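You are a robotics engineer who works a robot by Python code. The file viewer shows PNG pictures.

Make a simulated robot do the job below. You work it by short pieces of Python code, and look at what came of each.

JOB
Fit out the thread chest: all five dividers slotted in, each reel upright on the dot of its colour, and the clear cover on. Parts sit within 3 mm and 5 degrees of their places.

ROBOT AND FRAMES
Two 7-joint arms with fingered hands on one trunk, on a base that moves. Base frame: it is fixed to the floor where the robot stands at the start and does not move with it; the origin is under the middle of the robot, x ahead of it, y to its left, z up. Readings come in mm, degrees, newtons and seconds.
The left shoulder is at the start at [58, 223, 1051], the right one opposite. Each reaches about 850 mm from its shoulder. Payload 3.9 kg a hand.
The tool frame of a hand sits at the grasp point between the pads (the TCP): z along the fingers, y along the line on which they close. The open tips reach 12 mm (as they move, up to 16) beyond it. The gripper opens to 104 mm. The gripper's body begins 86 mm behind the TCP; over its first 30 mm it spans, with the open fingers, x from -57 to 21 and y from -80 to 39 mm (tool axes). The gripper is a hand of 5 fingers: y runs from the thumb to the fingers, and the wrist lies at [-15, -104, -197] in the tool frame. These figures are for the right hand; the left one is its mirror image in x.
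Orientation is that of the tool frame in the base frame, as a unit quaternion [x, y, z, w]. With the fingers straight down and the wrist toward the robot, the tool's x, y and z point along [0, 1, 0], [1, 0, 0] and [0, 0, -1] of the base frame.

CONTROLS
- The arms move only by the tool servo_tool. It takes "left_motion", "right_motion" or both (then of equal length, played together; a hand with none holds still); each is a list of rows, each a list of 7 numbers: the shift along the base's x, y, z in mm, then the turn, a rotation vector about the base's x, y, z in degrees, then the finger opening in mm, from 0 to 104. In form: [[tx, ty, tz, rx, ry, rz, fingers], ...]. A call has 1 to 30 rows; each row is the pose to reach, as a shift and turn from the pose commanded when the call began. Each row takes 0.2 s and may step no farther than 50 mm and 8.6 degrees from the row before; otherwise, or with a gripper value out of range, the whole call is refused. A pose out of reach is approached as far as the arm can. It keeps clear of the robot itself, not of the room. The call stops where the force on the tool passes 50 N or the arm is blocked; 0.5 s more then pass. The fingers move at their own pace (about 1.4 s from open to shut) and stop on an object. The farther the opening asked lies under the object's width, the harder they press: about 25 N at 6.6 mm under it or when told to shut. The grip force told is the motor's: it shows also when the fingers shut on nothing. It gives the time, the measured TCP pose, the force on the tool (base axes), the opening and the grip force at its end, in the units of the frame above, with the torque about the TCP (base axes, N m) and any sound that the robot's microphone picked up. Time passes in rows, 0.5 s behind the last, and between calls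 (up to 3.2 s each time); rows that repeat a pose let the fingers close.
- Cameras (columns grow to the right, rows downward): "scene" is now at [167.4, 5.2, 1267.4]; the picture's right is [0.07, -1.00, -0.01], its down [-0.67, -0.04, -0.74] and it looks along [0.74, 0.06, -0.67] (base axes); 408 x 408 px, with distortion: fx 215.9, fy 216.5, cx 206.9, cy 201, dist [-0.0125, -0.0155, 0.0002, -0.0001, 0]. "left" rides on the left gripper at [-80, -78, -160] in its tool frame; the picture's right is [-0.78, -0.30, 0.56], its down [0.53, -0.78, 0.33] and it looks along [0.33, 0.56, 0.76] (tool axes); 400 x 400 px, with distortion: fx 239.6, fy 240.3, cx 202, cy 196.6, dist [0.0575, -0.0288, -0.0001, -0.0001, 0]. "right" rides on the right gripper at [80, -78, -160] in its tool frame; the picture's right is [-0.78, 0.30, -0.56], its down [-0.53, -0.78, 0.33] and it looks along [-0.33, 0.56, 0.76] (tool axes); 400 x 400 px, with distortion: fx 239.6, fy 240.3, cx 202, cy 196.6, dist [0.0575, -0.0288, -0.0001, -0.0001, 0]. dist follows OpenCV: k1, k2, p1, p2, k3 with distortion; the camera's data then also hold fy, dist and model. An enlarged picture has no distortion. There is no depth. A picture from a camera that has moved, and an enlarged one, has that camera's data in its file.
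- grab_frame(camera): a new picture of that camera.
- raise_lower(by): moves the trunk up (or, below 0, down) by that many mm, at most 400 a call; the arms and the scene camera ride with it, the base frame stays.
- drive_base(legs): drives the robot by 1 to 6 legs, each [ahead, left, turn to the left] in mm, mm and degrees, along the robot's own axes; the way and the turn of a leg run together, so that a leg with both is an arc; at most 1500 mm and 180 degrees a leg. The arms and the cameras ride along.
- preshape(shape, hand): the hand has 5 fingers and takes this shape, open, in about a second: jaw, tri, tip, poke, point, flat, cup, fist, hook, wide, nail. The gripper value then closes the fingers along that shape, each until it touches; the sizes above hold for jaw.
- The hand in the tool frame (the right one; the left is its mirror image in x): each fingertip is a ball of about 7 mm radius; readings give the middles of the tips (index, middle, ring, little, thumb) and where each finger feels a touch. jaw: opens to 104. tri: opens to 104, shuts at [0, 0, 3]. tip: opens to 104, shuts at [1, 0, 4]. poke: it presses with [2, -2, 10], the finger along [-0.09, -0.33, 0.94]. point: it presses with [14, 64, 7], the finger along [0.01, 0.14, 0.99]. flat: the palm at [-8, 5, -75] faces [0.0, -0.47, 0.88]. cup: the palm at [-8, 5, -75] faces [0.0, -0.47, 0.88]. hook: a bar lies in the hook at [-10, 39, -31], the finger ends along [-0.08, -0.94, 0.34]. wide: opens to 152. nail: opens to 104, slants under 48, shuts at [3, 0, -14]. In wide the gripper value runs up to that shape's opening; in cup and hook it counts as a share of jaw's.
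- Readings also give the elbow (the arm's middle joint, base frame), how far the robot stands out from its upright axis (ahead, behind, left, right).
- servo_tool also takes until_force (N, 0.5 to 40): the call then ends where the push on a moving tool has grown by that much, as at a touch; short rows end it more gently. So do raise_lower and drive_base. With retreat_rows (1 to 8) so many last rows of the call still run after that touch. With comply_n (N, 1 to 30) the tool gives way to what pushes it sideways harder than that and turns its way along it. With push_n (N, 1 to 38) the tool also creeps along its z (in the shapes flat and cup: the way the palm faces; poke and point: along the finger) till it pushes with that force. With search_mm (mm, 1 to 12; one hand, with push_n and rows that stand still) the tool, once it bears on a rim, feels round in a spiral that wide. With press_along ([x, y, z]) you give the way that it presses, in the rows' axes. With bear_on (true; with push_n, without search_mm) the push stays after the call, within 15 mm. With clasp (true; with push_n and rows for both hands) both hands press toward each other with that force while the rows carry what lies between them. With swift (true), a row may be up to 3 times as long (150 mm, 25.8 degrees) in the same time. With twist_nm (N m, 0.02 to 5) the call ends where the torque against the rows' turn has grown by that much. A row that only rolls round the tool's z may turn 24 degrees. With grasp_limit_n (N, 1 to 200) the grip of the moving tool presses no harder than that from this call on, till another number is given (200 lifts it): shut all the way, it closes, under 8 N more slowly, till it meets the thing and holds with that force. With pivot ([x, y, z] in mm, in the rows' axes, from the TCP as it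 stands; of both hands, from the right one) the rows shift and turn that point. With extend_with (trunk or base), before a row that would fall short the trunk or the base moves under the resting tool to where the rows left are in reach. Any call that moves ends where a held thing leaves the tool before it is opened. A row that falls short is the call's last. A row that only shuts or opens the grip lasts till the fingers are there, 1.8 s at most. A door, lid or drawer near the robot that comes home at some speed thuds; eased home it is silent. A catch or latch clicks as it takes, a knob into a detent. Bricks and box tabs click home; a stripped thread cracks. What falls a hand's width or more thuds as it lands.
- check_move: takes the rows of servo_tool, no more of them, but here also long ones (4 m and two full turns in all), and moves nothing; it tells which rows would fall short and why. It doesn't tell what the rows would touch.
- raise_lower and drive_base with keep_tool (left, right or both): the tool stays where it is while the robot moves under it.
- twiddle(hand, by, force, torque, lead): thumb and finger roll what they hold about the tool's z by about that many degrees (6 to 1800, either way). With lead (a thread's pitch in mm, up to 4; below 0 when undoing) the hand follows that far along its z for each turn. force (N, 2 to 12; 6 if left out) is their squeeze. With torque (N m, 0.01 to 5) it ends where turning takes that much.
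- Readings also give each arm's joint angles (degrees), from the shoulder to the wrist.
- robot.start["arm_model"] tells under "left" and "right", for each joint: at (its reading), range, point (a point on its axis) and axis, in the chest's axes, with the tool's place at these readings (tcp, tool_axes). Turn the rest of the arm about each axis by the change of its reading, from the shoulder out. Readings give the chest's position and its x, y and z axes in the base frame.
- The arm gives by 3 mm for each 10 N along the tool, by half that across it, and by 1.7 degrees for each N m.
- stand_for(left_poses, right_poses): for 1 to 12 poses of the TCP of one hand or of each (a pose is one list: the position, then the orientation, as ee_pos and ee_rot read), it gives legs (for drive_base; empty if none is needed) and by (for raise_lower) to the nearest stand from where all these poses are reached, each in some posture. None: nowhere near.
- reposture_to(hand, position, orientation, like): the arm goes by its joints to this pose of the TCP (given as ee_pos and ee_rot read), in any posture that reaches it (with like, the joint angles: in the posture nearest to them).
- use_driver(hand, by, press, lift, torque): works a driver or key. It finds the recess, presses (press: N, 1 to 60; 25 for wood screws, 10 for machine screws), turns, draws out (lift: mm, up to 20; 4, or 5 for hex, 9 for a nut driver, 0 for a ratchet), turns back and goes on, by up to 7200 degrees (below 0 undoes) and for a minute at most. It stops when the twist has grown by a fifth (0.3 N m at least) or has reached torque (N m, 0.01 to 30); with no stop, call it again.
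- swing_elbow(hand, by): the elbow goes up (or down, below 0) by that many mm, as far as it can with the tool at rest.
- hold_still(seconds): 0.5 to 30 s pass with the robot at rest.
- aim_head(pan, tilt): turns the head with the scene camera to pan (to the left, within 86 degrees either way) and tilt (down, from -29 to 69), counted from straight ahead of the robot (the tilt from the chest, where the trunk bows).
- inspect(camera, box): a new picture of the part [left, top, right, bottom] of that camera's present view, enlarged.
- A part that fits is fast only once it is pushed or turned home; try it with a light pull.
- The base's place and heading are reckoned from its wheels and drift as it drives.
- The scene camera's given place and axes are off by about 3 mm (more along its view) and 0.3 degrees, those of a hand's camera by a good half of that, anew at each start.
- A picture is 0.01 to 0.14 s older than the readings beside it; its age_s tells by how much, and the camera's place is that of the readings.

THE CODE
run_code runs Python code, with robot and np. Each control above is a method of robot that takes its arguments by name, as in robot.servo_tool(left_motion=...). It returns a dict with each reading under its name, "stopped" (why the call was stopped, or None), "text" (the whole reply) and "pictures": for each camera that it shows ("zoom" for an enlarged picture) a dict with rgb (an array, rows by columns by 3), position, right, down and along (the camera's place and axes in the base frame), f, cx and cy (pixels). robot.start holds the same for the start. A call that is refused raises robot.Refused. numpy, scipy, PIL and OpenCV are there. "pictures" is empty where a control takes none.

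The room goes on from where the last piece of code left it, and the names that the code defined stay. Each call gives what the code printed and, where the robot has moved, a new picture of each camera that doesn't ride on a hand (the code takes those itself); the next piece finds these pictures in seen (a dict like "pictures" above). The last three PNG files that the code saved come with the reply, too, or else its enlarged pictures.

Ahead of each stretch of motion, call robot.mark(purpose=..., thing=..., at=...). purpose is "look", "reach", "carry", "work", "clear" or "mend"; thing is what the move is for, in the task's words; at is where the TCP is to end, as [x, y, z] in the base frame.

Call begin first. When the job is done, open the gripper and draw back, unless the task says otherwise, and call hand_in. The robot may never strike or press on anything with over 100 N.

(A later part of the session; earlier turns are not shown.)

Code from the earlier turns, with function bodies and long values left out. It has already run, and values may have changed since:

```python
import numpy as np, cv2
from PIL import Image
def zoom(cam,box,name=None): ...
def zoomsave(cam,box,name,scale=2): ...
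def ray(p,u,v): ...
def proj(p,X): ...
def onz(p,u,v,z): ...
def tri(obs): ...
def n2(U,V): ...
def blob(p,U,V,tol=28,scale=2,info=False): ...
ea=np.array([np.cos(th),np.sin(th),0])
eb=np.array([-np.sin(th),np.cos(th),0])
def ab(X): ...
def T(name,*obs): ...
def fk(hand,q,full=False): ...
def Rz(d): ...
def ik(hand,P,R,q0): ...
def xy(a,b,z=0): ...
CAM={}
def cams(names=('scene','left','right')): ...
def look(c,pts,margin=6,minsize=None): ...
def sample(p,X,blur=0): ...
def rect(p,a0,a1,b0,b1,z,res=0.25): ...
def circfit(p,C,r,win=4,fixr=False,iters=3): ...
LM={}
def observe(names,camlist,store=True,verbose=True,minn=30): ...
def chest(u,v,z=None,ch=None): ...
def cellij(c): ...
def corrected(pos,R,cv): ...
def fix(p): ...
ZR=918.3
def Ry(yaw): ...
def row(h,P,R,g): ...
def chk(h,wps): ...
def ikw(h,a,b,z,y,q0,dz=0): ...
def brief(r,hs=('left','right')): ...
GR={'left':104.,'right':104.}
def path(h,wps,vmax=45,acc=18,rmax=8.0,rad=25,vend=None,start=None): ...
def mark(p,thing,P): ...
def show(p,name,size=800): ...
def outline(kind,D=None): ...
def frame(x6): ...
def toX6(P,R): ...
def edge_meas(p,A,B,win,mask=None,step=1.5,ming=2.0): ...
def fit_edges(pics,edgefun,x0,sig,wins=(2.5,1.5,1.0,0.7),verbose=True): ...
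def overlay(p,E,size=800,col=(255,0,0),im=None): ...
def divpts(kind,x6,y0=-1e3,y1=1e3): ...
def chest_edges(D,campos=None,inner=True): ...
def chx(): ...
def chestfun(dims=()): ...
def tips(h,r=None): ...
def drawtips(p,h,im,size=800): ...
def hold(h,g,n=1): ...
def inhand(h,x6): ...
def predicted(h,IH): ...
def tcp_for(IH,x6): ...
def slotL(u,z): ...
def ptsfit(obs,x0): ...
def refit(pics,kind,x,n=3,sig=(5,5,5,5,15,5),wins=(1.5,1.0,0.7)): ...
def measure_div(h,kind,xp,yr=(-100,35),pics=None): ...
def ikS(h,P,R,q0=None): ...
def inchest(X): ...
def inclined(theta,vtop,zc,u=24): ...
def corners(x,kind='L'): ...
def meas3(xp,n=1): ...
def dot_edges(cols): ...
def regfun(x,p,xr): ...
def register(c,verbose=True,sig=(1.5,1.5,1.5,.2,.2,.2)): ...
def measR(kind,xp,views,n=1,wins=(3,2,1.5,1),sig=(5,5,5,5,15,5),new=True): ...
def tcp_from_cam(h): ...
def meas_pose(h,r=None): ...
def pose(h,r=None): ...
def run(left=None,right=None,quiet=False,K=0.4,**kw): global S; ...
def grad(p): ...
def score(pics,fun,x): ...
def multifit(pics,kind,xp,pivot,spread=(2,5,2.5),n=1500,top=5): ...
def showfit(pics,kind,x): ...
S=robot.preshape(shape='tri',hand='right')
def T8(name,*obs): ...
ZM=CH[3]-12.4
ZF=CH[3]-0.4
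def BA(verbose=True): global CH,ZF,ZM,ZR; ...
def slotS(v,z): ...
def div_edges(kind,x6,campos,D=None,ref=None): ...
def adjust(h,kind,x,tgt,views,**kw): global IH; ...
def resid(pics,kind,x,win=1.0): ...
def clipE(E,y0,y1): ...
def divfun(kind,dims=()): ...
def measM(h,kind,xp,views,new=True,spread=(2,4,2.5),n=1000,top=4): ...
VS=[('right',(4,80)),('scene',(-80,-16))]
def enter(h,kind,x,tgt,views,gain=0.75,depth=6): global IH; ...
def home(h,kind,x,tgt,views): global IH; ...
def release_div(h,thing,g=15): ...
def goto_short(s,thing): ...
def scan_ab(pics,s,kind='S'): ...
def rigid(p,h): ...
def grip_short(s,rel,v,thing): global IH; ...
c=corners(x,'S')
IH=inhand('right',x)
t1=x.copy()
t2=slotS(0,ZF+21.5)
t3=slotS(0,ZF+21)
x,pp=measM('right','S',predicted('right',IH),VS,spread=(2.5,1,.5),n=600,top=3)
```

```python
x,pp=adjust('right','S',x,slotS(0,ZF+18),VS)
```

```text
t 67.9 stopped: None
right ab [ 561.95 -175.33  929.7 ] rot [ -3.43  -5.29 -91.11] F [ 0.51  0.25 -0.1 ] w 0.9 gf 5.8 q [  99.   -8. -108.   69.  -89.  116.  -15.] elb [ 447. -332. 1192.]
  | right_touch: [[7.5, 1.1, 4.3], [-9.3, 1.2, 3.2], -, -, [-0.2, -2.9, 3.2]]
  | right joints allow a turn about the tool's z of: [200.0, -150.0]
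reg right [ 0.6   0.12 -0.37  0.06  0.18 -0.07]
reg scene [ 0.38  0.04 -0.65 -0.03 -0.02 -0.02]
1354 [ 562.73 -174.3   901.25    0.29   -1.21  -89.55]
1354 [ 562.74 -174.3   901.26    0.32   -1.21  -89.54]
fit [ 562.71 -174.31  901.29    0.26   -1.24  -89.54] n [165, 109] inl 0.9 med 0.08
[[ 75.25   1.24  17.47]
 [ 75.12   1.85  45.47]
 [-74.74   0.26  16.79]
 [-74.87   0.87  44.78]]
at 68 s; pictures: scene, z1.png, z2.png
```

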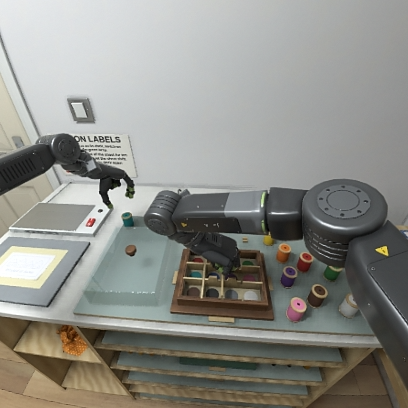

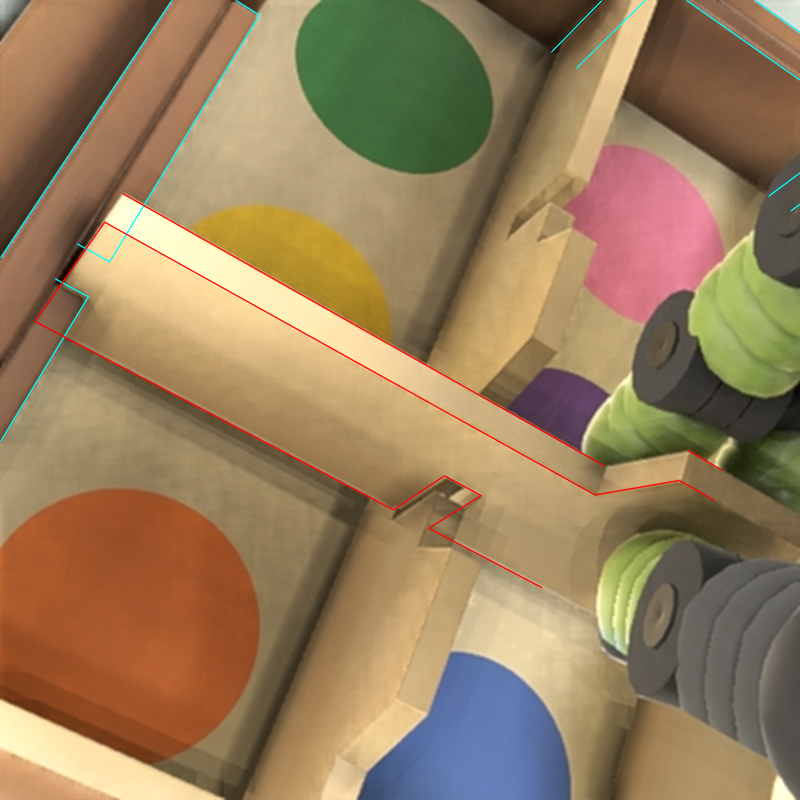

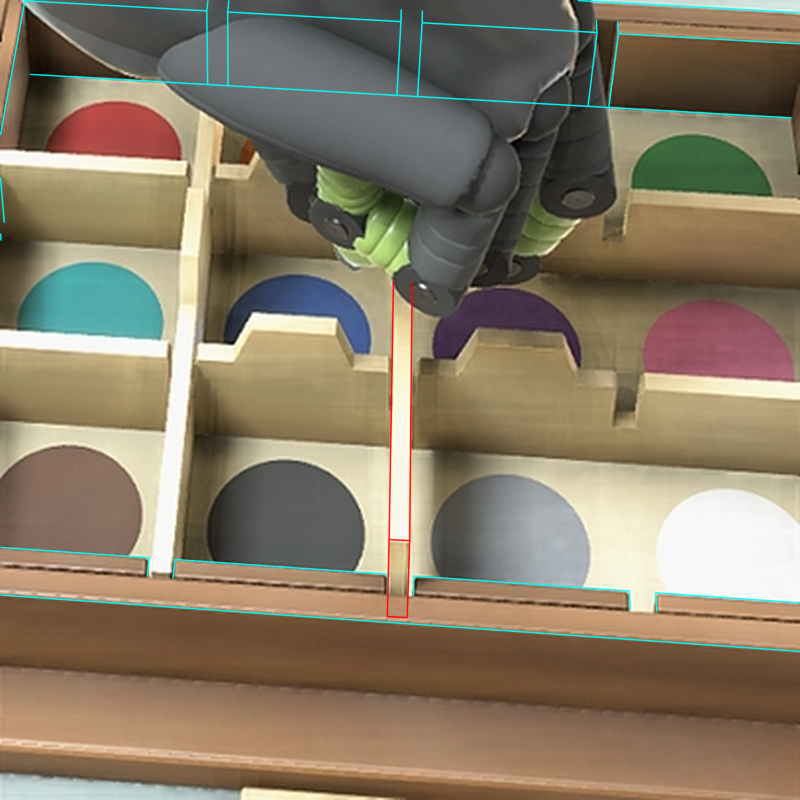

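```python
x,pp=home('right','S',x,slotS(0,ZF),VS)
```

```text
t 69.6 stopped: stopped in row 4 (right hand): the force on the tool changed by as much as was asked; the commanded pose now lies on the row's line, as far along as the tool got
right ab [ 562.46 -176.02  911.7 ] rot [ -3.27  -4.87 -91.59] F [-0.06  0.76  2.6 ] w 1.0 gf 5.7 q [  98.   -7. -108.   69.  -90.  115.  -14.] elb [ 449. -336. 1177.]
  | right_touch: [[8.4, 0.1, 3.8], [-8.7, 0.8, 3.8], -, -, [-0.4, -2.5, 3.2]]
  | right joints allow a turn about the tool's z of: [200.0, -150.0]
  | stopped in row 4 (right hand): the force on the tool changed by as much as was asked; the commanded pose now lies on the row's line, as far along as the tool got
reg right [-0.27  1.51  0.26  0.12  0.01  0.01]
reg scene [ 0.27  0.1  -0.42 -0.05  0.03 -0.04]
1251 [ 562.57 -175.15  884.3     0.05   -0.1   -90.09]
1238 [ 562.4  -176.21  884.49   -0.38   -2.16  -90.15]
fit [ 562.55 -175.17  884.27    0.01   -0.1   -90.12] n [156, 82] inl 0.86 med 0.06
[[ 75.09  -0.37   0.14]
 [ 75.08  -0.32  28.14]
 [-74.91   0.17   0.1 ]
 [-74.91   0.22  28.1 ]]
at 70 s; pictures: scene, z1.png, z2.png
```

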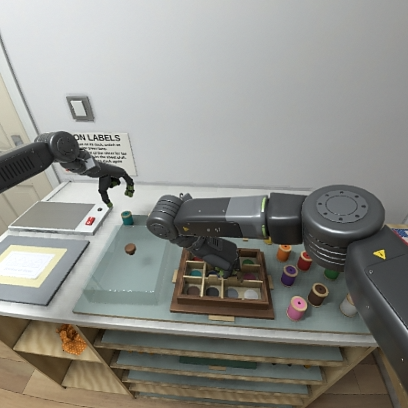

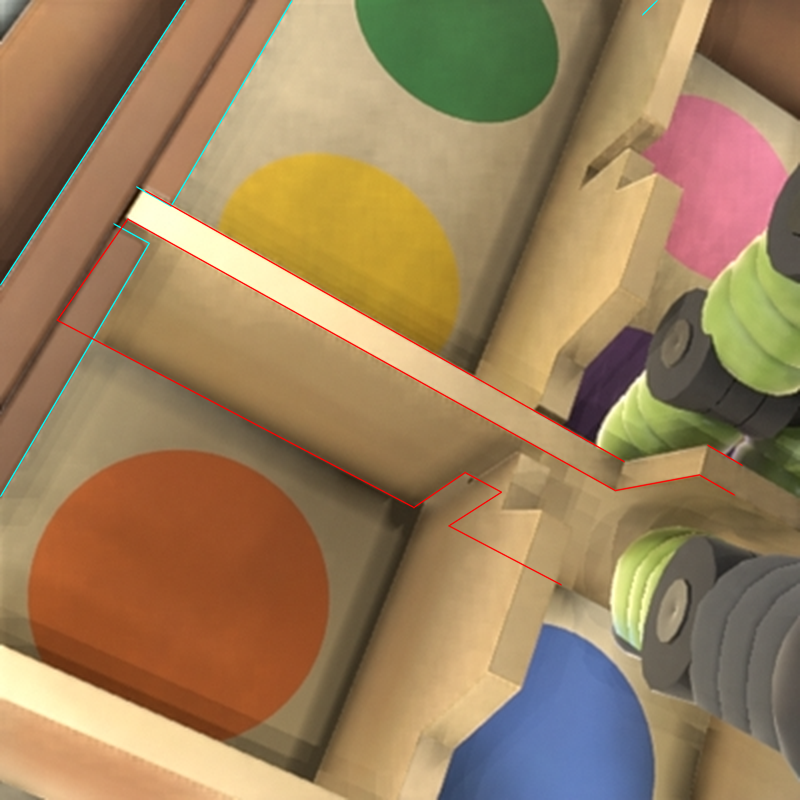

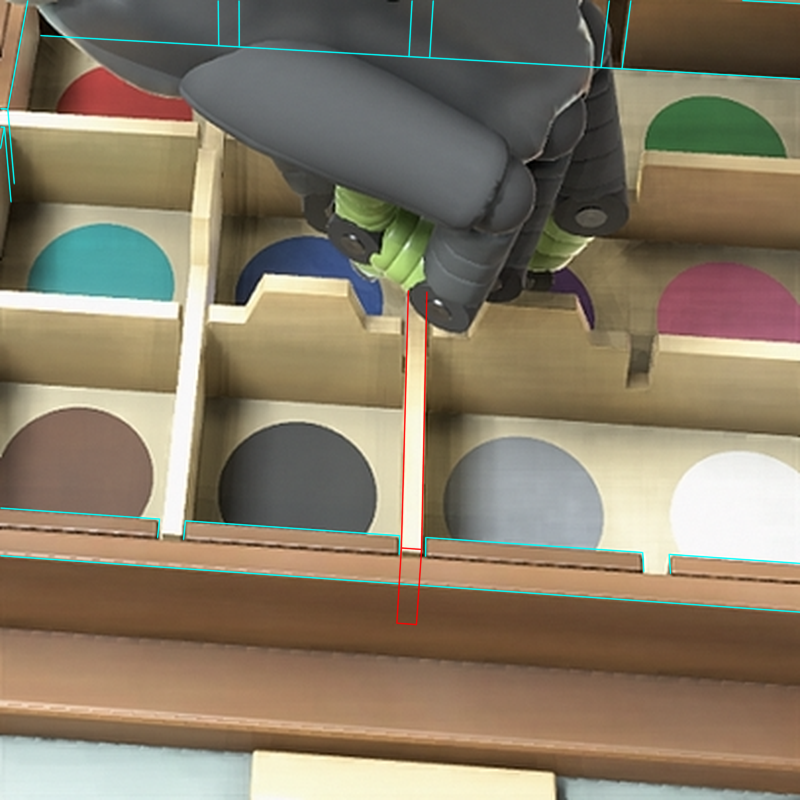

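```python
release_div('right','middle short divider')
x,rel=goto_short(np.array([782.4,-425.2,ZM,0,0,0.12]),'far short divider')
```

```text
t 76.3 stopped: None
right ab [ 783.27 -424.43  901.7 ] rot [-0.24  0.53  0.1 ] F [-1.04  0.35 -0.5 ] w 13.9 gf 0.0 q [  98.   34. -111.   64. -102.   45. -140.] elb [ 411. -561. 1174.]
  | right joints allow a turn about the tool's z of: [80.0, -10.0]
fit [ 781.9  -424.24  872.94    0.     -0.     -0.04] n [165] inl 0.97 med 0.06
divider rel. to TCP [ -1.44   0.9  -28.  ]
at 76 s; pictures: scene, z1.png, z2.png
```

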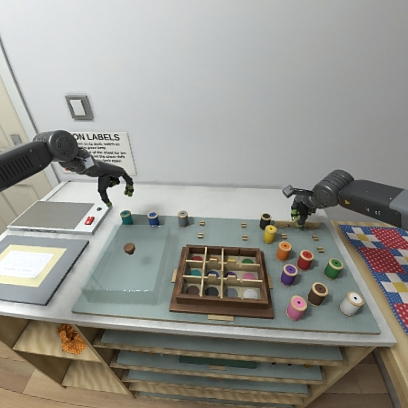

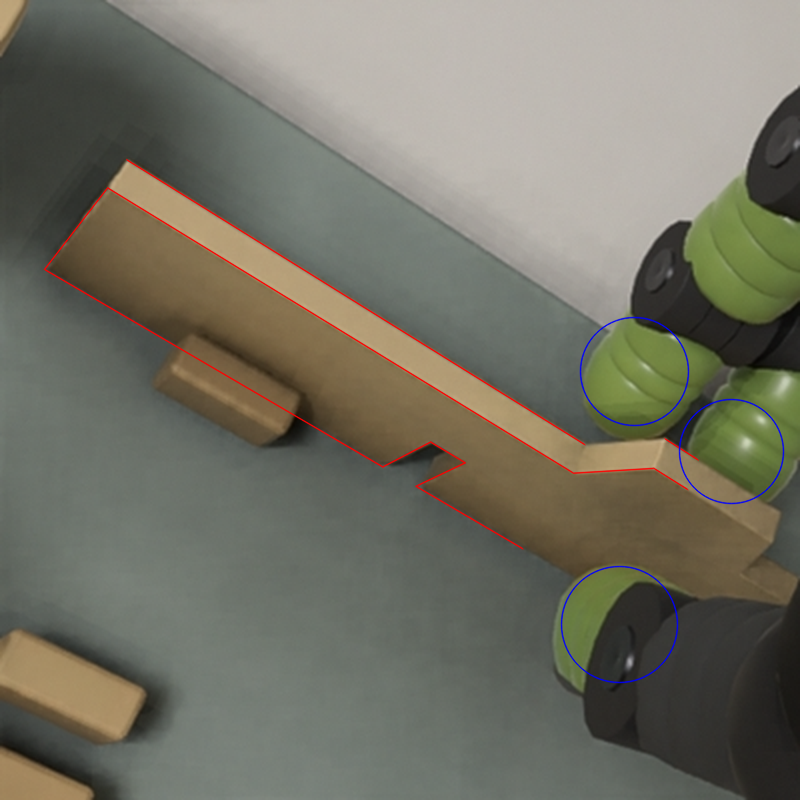

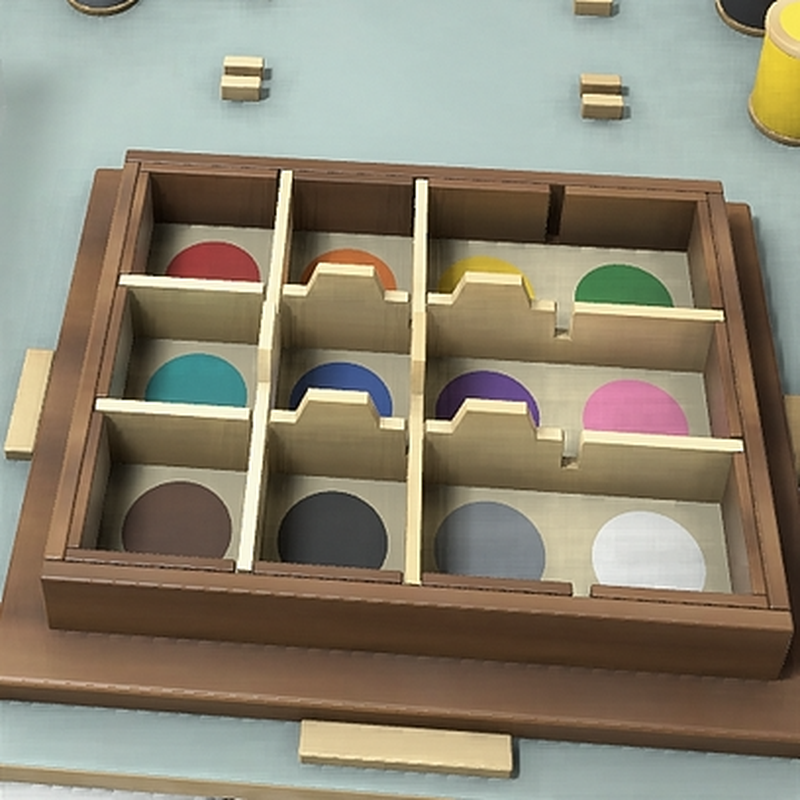

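```python
def grip_short(s,rel,v,thing):
    global IH
    P0,R0_=pose('right'); P1=P0+(rel[0]+0.5)*ea+rel[1]*0.5*eb
    run(right=[(P1,R0_,0)],grasp_limit_n=6)
    assert S['right_grip_force']>3 and 'right_touch' in S
    x=np.r_[ab(P0)+rel+[-0.5,0,-1],0,2.5,s[5]+0.3]
    IH=inhand('right',x); P1,R1_=tcp_for(IH,slotS(v,ZF+34)); P0,R0_=pose('right')
    mark('carry',thing,tcp_for(IH,slotS(v,ZF))[0])
    run(right=path('right',[(P0+[0,0,78],R0_,0),(P1+[0,0,32],R1_,0),(P1,R1_,0)],vmax=40,acc=14,vend=7,rad=20))
    xp=predicted('right',IH); print('pred',xp)
    return measM('right','S',xp,VS)
x,pp=grip_short(x,rel,-48,'far short divider')
```

```text
t 77.0 stopped: None
right ab [ 781.5  -424.68  900.9 ] rot [-0.24  0.53  0.1 ] F [ 0.44 -0.26 -0.1 ] w 0.0 gf 5.1 q [  98.   34. -112.   65. -102.   45. -139.] elb [ 412. -563. 1174.]
  | right_touch: [[8.2, 0.8, 5.3], [-9.0, 0.8, 5.5], -, -, [0.7, -4.2, 2.9]]
  | right joints allow a turn about the tool's z of: [80.0, -10.0]
t 81.6 stopped: None
right ab [ 561.67 -222.32  946.2 ] rot [ -1.92  -1.69 -89.91] F [-0.73 -0.28  0.6 ] w 0.0 gf 6.2 q [ 110.    0. -116.   81.  -79.  106.  -17.] elb [ 443. -375. 1245.]
  | right_touch: [[9.2, 0.0, 5.2], [-9.0, 0.7, 4.2], -, -, [1.4, -3.1, 3.8]]
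  | right joints allow a turn about the tool's z of: [210.0, -140.0]
pred [ 562.4  -223.    917.57   -0.     -0.06  -89.84]
reg right [-0.14 -0.94 -0.44 -0.08 -0.01  0.12]
reg scene [ 0.05  0.14 -0.17 -0.11  0.06 -0.09]
1582 [ 561.76 -222.04  917.79   -0.39    0.28  -85.24]
1582 [ 561.76 -222.04  917.78   -0.39    0.28  -85.24]
1581 [ 561.78 -222.04  917.79   -0.37    0.27  -85.23]
fit [ 561.85 -222.05  917.77   -0.36    0.25  -85.22] n [167, 163] inl 0.88 med 0.07
[[ 74.07 -40.85  33.14]
 [ 74.26 -40.96  61.14]
 [-75.42 -53.12  34.08]
 [-75.24 -53.23  62.08]]
at 82 s; pictures: scene, z1.png, z2.png
```

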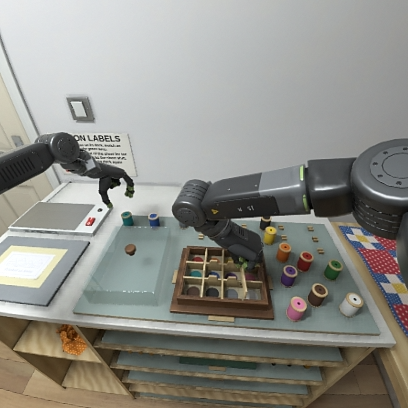

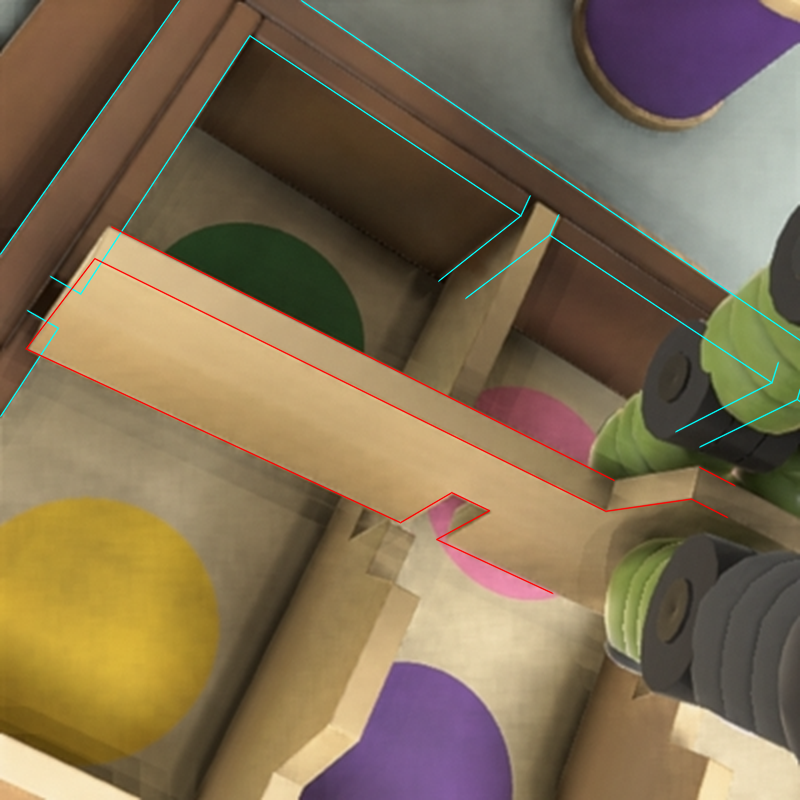

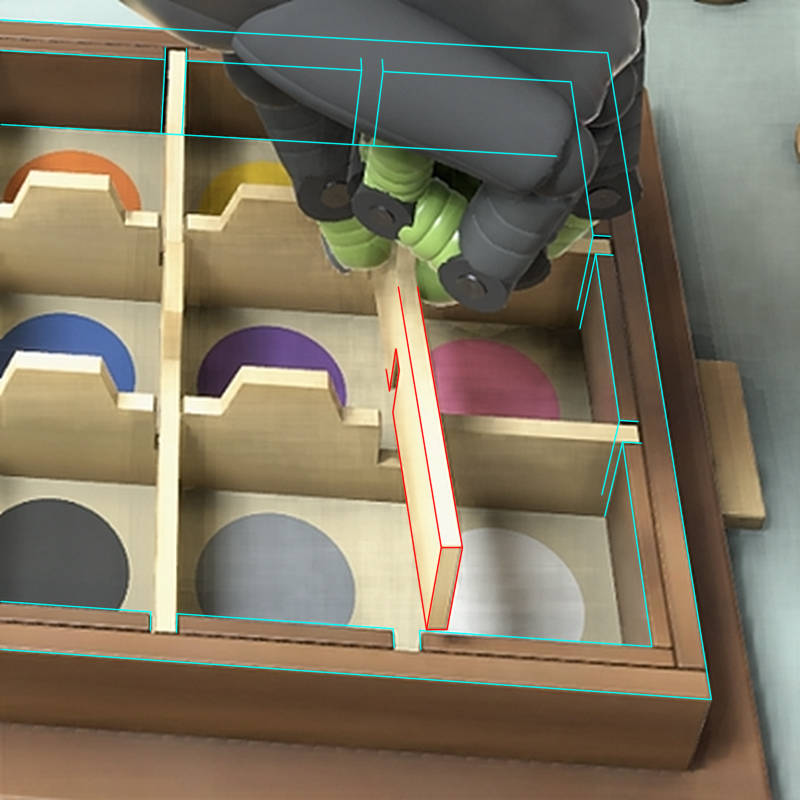

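```python
x,pp=adjust('right','S',x,slotS(-48,ZF+30.3),VS)
```

```text
t 82.5 stopped: None
right ab [ 561.47 -224.47  941.8 ] rot [ -1.97  -1.89 -94.66] F [0.06 0.19 0.5 ] w 0.0 gf 6.2 q [ 109.   -0. -117.   79.  -77.  106.  -14.] elb [ 444. -374. 1239.]
  | right_touch: [[9.2, 0.2, 4.3], [-8.5, 1.5, 4.1], -, -, [2.0, -2.7, 4.3]]
  | right joints allow a turn about the tool's z of: [200.0, -140.0]
reg right [ 0.28  0.01 -0.29  0.08 -0.02  0.01]
reg scene [ 0.06  0.14 -0.08 -0.12  0.07 -0.09]
1366 [ 562.97 -222.89  914.19    0.11    0.01  -89.88]
1365 [ 562.96 -222.9   914.17    0.11    0.02  -89.89]
fit [ 562.94 -222.89  914.24    0.11   -0.02  -89.87] n [167, 110] inl 0.87 med 0.07
[[ 75.41 -47.77  30.24]
 [ 75.36 -47.76  58.24]
 [-74.59 -47.88  29.94]
 [-74.64 -47.87  57.94]]
at 83 s; pictures: scene, z1.png, z2.png
```

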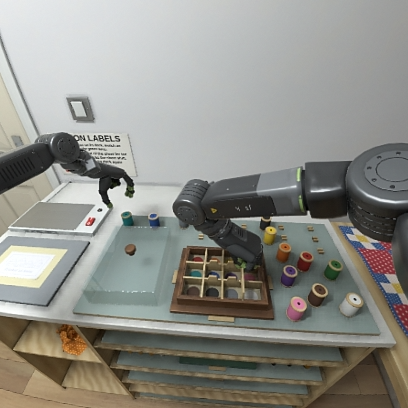

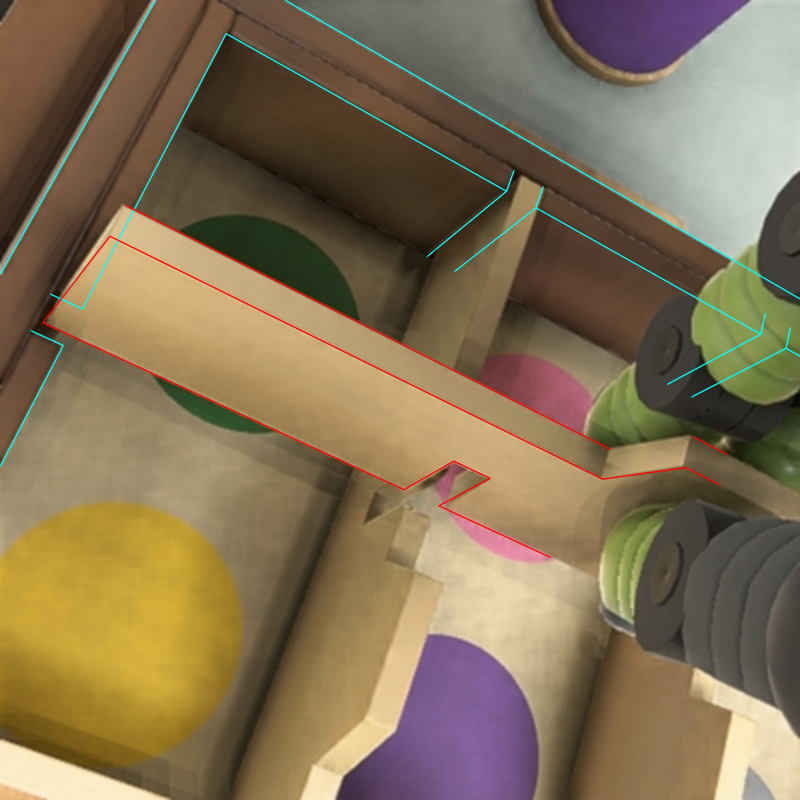

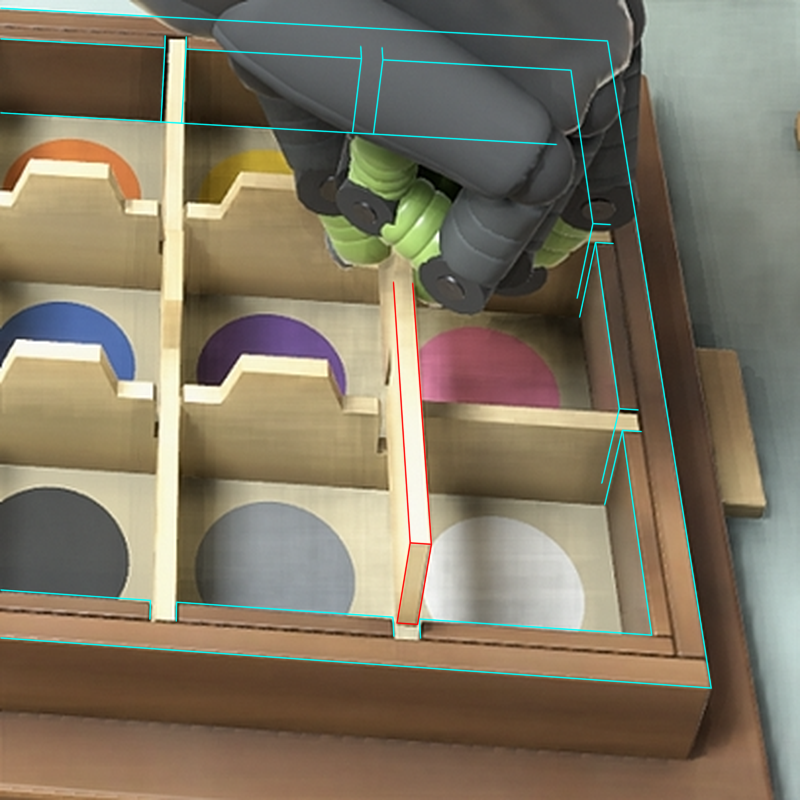

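```python
x,pp=enter('right','S',x,slotS(-48,ZF),VS,gain=0.4,depth=4.5)
c=corners(x,'S')
if max(c[0,2],c[2,2])<25.5: x,pp=home('right','S',x,slotS(-48,ZF),VS)
```

```text
t 83.8 stopped: None
right ab [ 561.73 -224.02  934.8 ] rot [ -1.79  -1.92 -94.66] F [ 0.06 -1.39 -0.1 ] w 0.0 gf 6.2 q [ 110.   -1. -118.   79.  -76.  105.  -14.] elb [ 441. -372. 1239.]
  | right_touch: [[9.3, -0.3, 4.7], [-8.9, 0.8, 4.4], -, -, [1.7, -3.0, 4.1]]
  | right joints allow a turn about the tool's z of: [200.0, -140.0]
reg right [ 1.24 -0.51  1.17  0.11 -0.04 -0.05]
reg scene [ 0.09 -0.04 -0.11 -0.09  0.05 -0.08]
1319 [ 563.69 -222.71  907.08    0.08    0.02  -89.69]
1319 [ 563.69 -222.71  907.09    0.09    0.01  -89.68]
fit [ 563.74 -222.69  907.15    0.1    -0.02  -89.66] n [167, 109] inl 0.86 med 0.09
[[ 76.21 -47.3   23.13]
 [ 76.16 -47.29  51.13]
 [-73.78 -47.96  22.86]
 [-73.84 -47.95  50.86]]
t 85.1 stopped: None
right ab [ 561.32 -224.31  912.7 ] rot [ -1.97  -1.89 -94.66] F [0.03 0.09 1.5 ] w 0.0 gf 6.2 q [ 107.   -1. -120.   78.  -77.  103.  -13.] elb [ 446. -371. 1229.]
  | right_touch: [[8.7, -0.1, 3.9], [-9.5, 1.8, 4.0], -, -, [0.2, -2.7, 2.9]]
  | right joints allow a turn about the tool's z of: [200.0, -140.0]
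reg right [ 1.56  1.19 -0.35  0.1   0.06 -0.02]
reg scene [ 0.18  0.1  -0.22 -0.09  0.04 -0.06]
1236 [ 562.91 -222.84  884.62    0.45    1.2   -89.63]
1232 [ 562.99 -222.84  884.6     0.45    1.21  -89.64]
fit [ 562.95 -222.85  884.54    0.59    1.19  -89.6 ] n [155, 86] inl 0.91 med 0.04
[[ 75.42 -47.4    1.16]
 [ 75.13 -47.98  29.15]
 [-74.57 -48.17  -0.39]
 [-74.86 -48.76  27.6 ]]
at 85 s; pictures: scene, z1.png, z2.png
```

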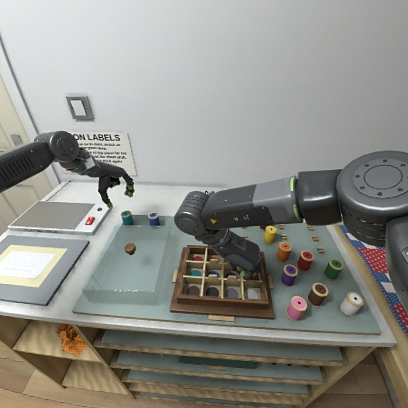

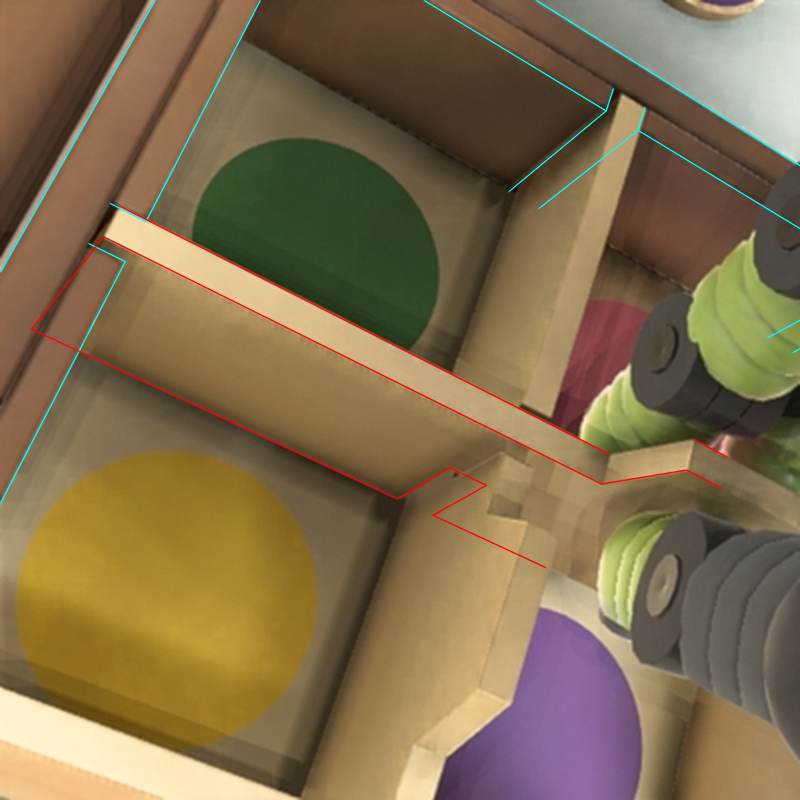

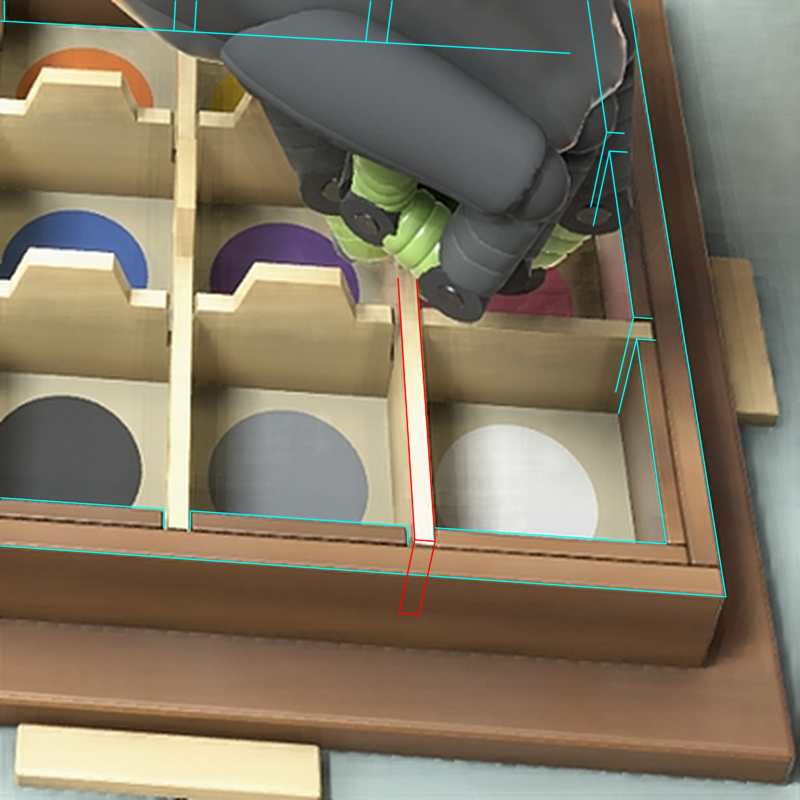

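```python
release_div('right','far short divider')
P0,R0_=pose('right'); B=LM['r_brown']
mark('reach','brown reel',B-[0,0,4])
run(right=path('right',[(P0+[0,0,25]-20*eb,Ry(-85),30),(B+[0,0,62],Ry(-45),70)],vmax=42,acc=16,rad=30))
S=robot.preshape(shape='tip',hand='right'); GR['right']=104; print(S['right_fingertips'],S['right_gripper_width'])
cams(); show(CAM['right'],'z1.png')
observe(['r_red','r_green','r_brown','r_white','r_purple','r_orange','r_yellow'],['right'],minn=60); BA()
f=register('scene'); z=f(look('scene',[chest(-85,110,912),chest(85,-110,912),chest(-85,-110,884),chest(85,110,912)],2))
im=None
for k,x0 in [('L',slotL(24,ZF)),('L',slotL(-24,ZF)),('S',slotS(48,ZF)),('S',slotS(0,ZF)),('S',slotS(-48,ZF))]:
    E=divfun(k)(x0,z,x0); im=overlay(z,E[(E[:,:,2]>ZF+27).all(1)],im=im)
Image.fromarray(im).save('z2.png')
P,R=pose('right'); zs=fix(look('scene',[P+R@np.array(v) for v in [(0,-90,-110),(0,70,-110),(0,0,80),(0,-90,60),(0,90,20)]],4)); show(zs,'z3.png')
```

```text
t 89.6 stopped: None
right ab [ 519.33 -406.04  984.6 ] rot [  0.04  -0.26 -44.85] F [0.  0.  0.4] w 70.5 gf 0.1 q [ 128.   44. -125.  128. -108.   89.  -54.] elb [ 338. -610. 1288.]
  | right joints allow a turn about the tool's z of: [260.0, -80.0]
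[[0.2, 58.3, 1.9], [-8.3, -4.7, -46.0], [-25.0, -6.3, -55.2], [-37.0, -7.1, -61.7], [0.1, -59.2, 2.0]] 90.8
right r_red [ 622.66 -407.16  921.98] 12.65 72
right r_green [ 598.33 -476.48  921.98] 12.63 72
right r_brown [ 519.65 -408.35  921.98] 12.7 72
right r_purple [ 570.4  -350.    921.97] 12.7 72
right r_orange [ 651.99 -353.7   921.99] 12.69 72
scene [-0.41 -2.87  1.96 -0.05  0.05  0.13]
left [ 0.82  0.17 -2.09 -0.01  0.04 -0.01]
right [-2.12  1.98  0.89  0.18 -0.05  0.04]
CH [ 562.54 -175.01    0.09  884.24   48.  ] sd [0.4  0.44 0.08 0.86 0.03] ZR 922.09 res mean/max 0.05 0.39 d_pink scene
reg scene [ 0.37  0.02 -0.64 -0.04 -0.   -0.04]
at 100 s; pictures: scene, z1.png, z2.png, z3.png
```

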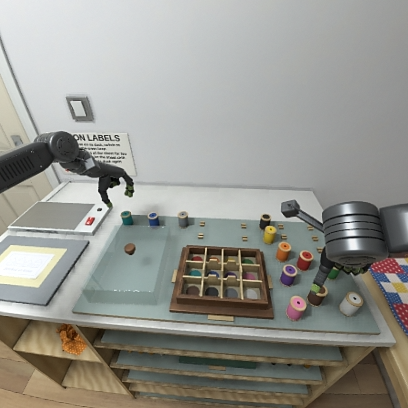

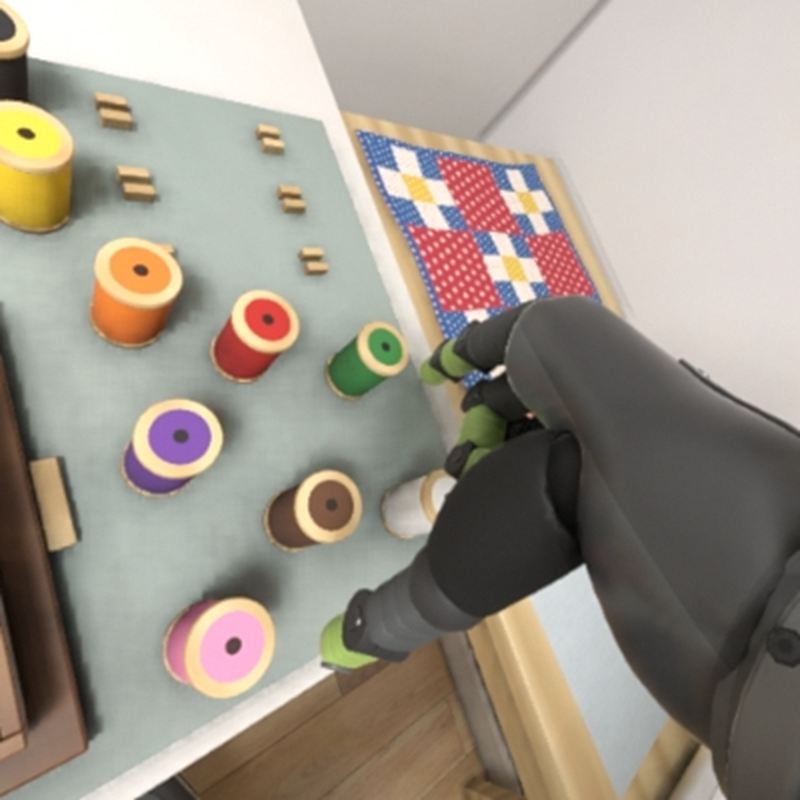

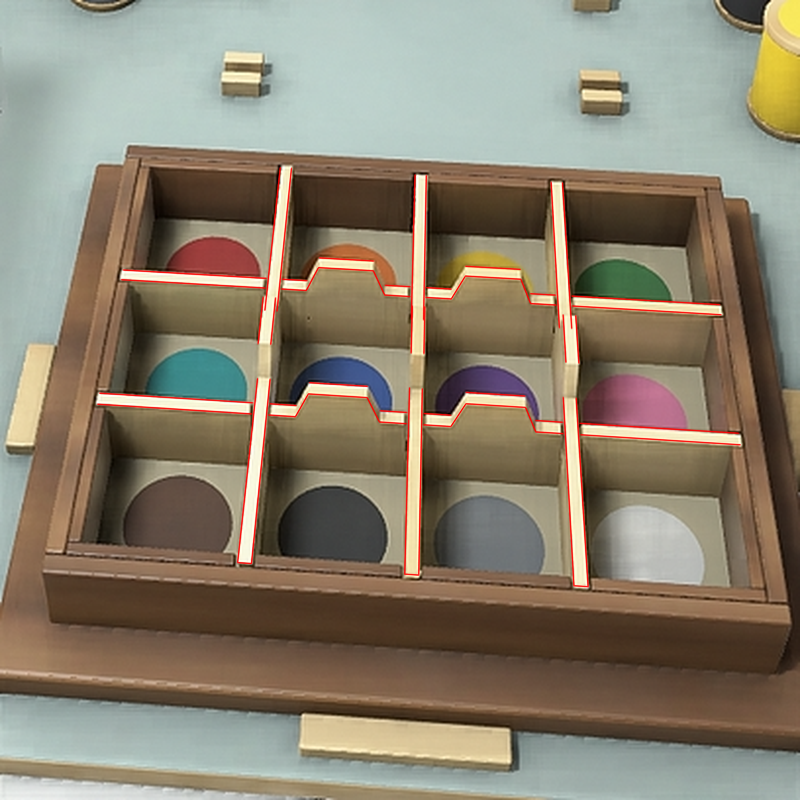

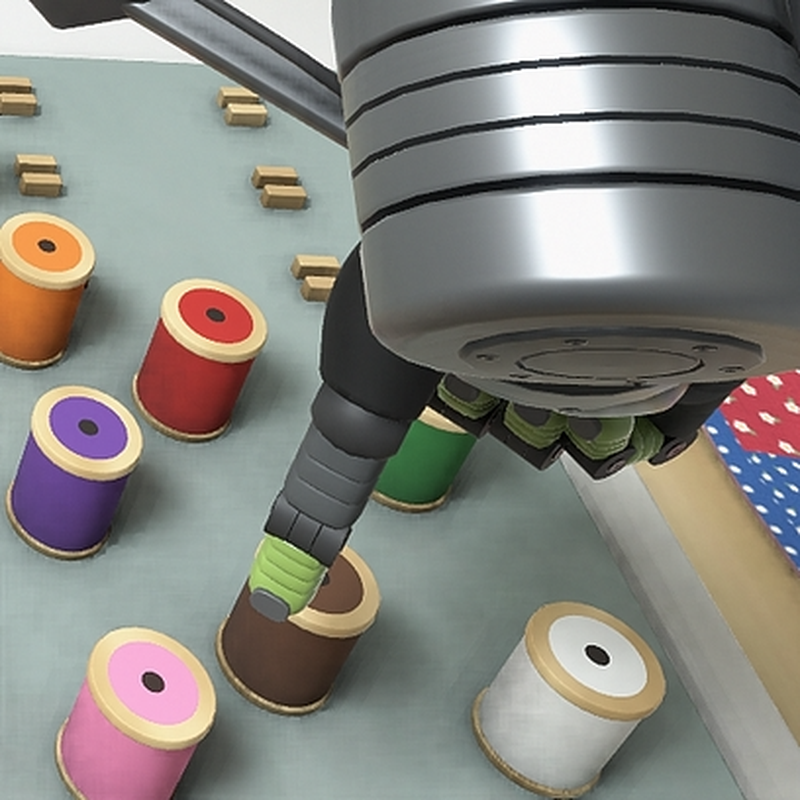

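```python
print(S['text']); print(ab(tcp_from_cam('right')),ab(pose('right')[0]))
RD=dict(rl=12.3,rf=17.4,rb=16.4,H=50,hf=4,rh=3)
def reel_edges(c,D,part='all'):
    """c: camera in the reel's frame (origin bottom centre)"""
    E=[]; a0=np.arctan2(c[1],c[0]); d=np.hypot(c[0],c[1])
    def arc(r,z,lo,hi,n):
        an=a0+np.linspace(lo,hi,n+1); k=r/np.cos((hi-lo)/n/2*0.8); P=np.c_[k*np.cos(an),k*np.sin(an),z+0*an]; return list(zip(P[:-1],P[1:]))
    t=np.arccos(min(D['rb']/max(d,1e-3),1))
    E+=arc(D['rl'],D['H'],0,2*np.pi,16)
    E+=arc(D['rf']-0.3,D['H']-0.7,t+0.1,2*np.pi-t-0.1,10)
    if d>40:
        E+=arc(D['rf']-0.2,D['H']-D['hf'],-t+0.15,t-0.15,9)
        if part=='all': E+=arc(D['rf']-0.2,0.5,-t+0.1,t-0.1,9)
        for s in(-1,1):
            p=D['rb']*np.array([np.cos(a0+s*t),np.sin(a0+s*t)]); E.append(([*p,7 if part=='all' else 30],[*p,38]))
    return np.array(E,float)
def reelfun(dims=(),part='all'):
    def f(x,p,xr):
        D=dict(RD); D.update({k:x[6+i] for i,k in enumerate(dims)}); P,R=frame(x); Pr,Rr=frame(xr)
        return reel_edges(Rr.T@(p['position']-Pr),D,p.get('part',part))@R.T+P
    return f
def reelpts(x):
    P,R=frame(x); return np.array([(a,b,z) for a in(-20,20) for b in(-20,20) for z in(0,50)])@R.T+P
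dims=('rl','rf','rb','H','hf')
for c in ('purple','orange'):
    x0=np.r_[ab(LM['r_'+c])[:2],ZR-50,0,0,0]; pics=[fix(look('right',reelpts(x0),2)),fix(look('scene',reelpts(x0),2))]
    x=np.r_[x0,[RD[k] for k in dims]]
    for k in range(3): x=fit_edges(pics,reelfun(dims),x,[3,3,3,.01,.01,.01]+[1]*5,wins=(1.5,1,.7),verbose=k==2)
for i,p in enumerate(pics): Image.fromarray(overlay(p,reelfun(dims)(x,p,x))).save(f'z{i+1}.png')
```

```text
clock: 90.5
left_ee_pos: [648.9, 378.8, 1002.2]
left_ee_rot: [0.774, 0.633, -0.001, 0.0]
left_wrist_force: [0.2, 0.3, 0.3]
left_ft_torque: [-0.02, 0.01, -0.03]
left_gripper_width: 53.5
left_grip_force: 0.2
left_shape: tri
left_fingertips: [[-8.9, 34.1, 4.4], [9.3, 34.2, 3.9], [25.3, -6.5, -56.3], [37.2, -7.2, -62.2], [0.5, -34.9, 2.6]]
left_joint angles: [104.0, 47.4, -101.6, 64.5, 108.9, -54.5, -17.6]
left_elbow: [242.9, 378.9, 1194.5]
right_ee_pos: [622.0, -217.9, 984.4]
right_ee_rot: [0.849, 0.528, 0.002, -0.001]
right_wrist_force: [-0.1, 0.5, 0.3]
right_ft_torque: [-0.04, 0.0, 0.0]
right_gripper_width: 90.8
right_grip_force: 0.0
right_shape: tip
right_fingertips: [[0.2, 58.3, 1.9], [-8.3, -4.7, -46.0], [-25.0, -6.3, -55.2], [-37.0, -7.1, -61.7], [0.1, -59.2, 2.0]]
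right_joint angles: [127.9, 44.2, -125.0, 128.5, -107.4, 88.8, -53.9]
right_elbow: [519.1, -470.6, 1285.6]
trunk travel left (down, up): [-274.0, 118.0]
robot x, y, heading: [154.0, -129.5, 19.1]
stands out: [704.0, 382.0, 520.0, 515.0]
chest position: [137.6, -134.1, 1158.8]
chest axes: [[0.9434, 0.3273, -0.0535], [-0.3278, 0.9447, -0.0005], [0.0504, 0.018, 0.9986]]
head pan, tilt: [4.1, 32.7]
[ 519.34 -405.95  985.04] [ 519.4  -405.68  984.23]
fit [ 569.83 -348.32  871.29   -0.     -0.     -0.     12.58   17.7    16.46
   49.9     3.96] n [126, 125] inl 0.87 med 0.1
fit [ 651.48 -352.06  869.88    0.      0.     -0.     12.69   17.95   16.7
   50.24    3.72] n [126, 125] inl 0.78 med 0.12
at 105 s; pictures: z1.png, z2.png
```

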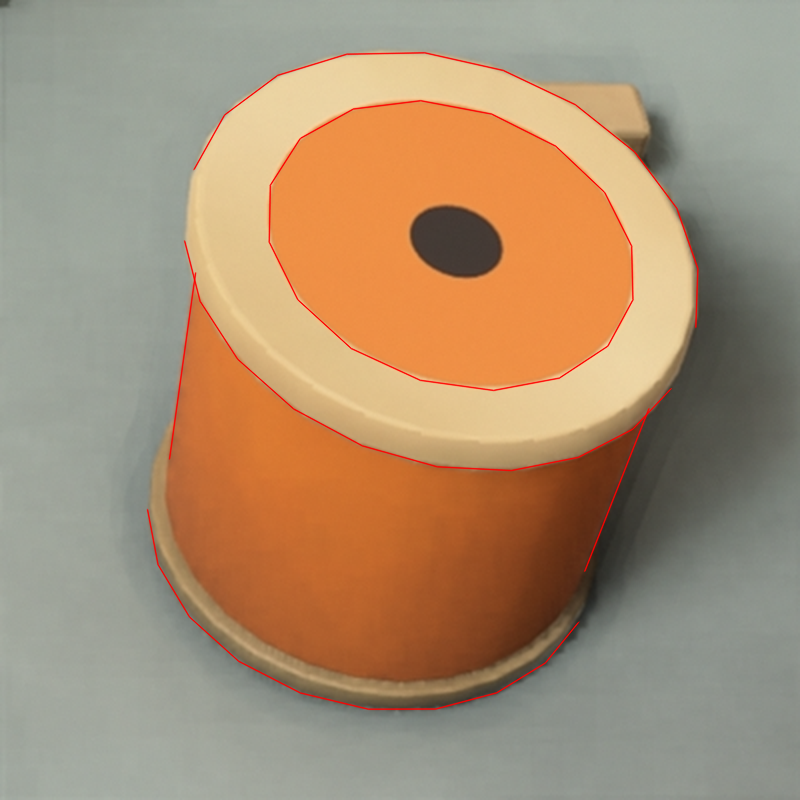

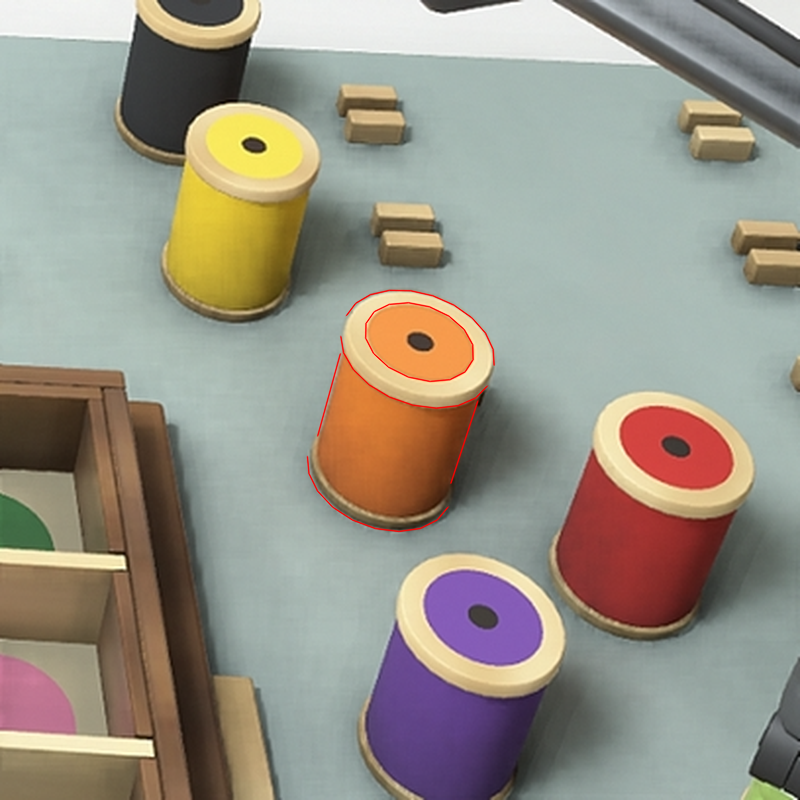

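```python
RD.update(rl=12.42,rf=17.55,rb=16.3,H=49.8,hf=4)
YAW=-45; GH=45.5
def circ_hand(h,x0):
    """reel pose from the hand camera, posed from the tracked hand"""
    z=rigid(look(h,reelpts(x0),4),h); return z
def handmask(p):
    im=p['rgb'].astype(np.float32); return None
def fit_reel(pics,x0,sig,scan=4,verbose=True):
    fun=reelfun(); x0=np.array(x0,float)
    if scan:
        g=np.arange(-scan,scan+.1,0.6); best=max((score(pics,fun,x0+[da,db,0,0,0,0]),da,db) for da in g for db in g); x0=x0+[best[1],best[2],0,0,0,0]
    x=fit_edges(pics,fun,x0,sig,wins=(1.5,1.2,1,.8,.7),verbose=verbose)
    return x
def showreel(pics,x,h=None,i0=0):
    for i,p in enumerate(pics):
        im=overlay(p,reelfun()(x,p,x),size=600)
        if h and p['cam']==h: im=drawtips(p,h,im,600)
        Image.fromarray(im).save(f'z{i+1+i0}.png')
def reel0(c): return np.r_[ab(LM['r_'+c])[:2],ZR-49.8,0,0,0]
def intool(h,X): P,R=pose(h); return R.T@(X-P)
def at_reel(h,c):
    cams((h,)); x0=reel0(c); z=circ_hand(h,x0); x=fit_reel([z],x0,[3,3,2,.01,.01,.01]); showreel([z],x,h)
    d=intool(h,xy(x[0],x[1],x[2]+GH)); print('reel in tool',d,'tips',np.array(S[h+'_fingertips'])[[0,4]].tolist()); return x
c='brown'; G=xy(*reel0(c)[:3])+[0,0,GH]
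run(right=path('right',[(G+[0,0,40],Ry(YAW),50),(G,Ry(YAW),50)],vmax=14,acc=8,vend=8,rad=1))
x=at_reel('right',c)
cams(('scene',)); show(look('scene',[G+[40,40,40],G-[40,40,40]],4),'z2.png',600)
```

```text
t 108.6 stopped: None
right ab [ 519.65 -406.04  918.3 ] rot [  0.1    0.07 -44.94] F [-0.16 -0.79  0.3 ] w 49.1 gf 0.0 q [ 116.   43. -126.  128. -118.   87.  -48.] elb [ 365. -607. 1247.]
  | right joints allow a turn about the tool's z of: [260.0, -80.0]
fit [ 519.9  -404.4   873.62   -0.     -0.     -0.  ] n [126] inl 0.98 med 0.04
reel in tool [ 1.11 -0.61 -1.13] tips [[0.1, 29.8, 4.5], [0.0, -33.6, 3.1]]
at 109 s; pictures: scene, z1.png, z2.png
```

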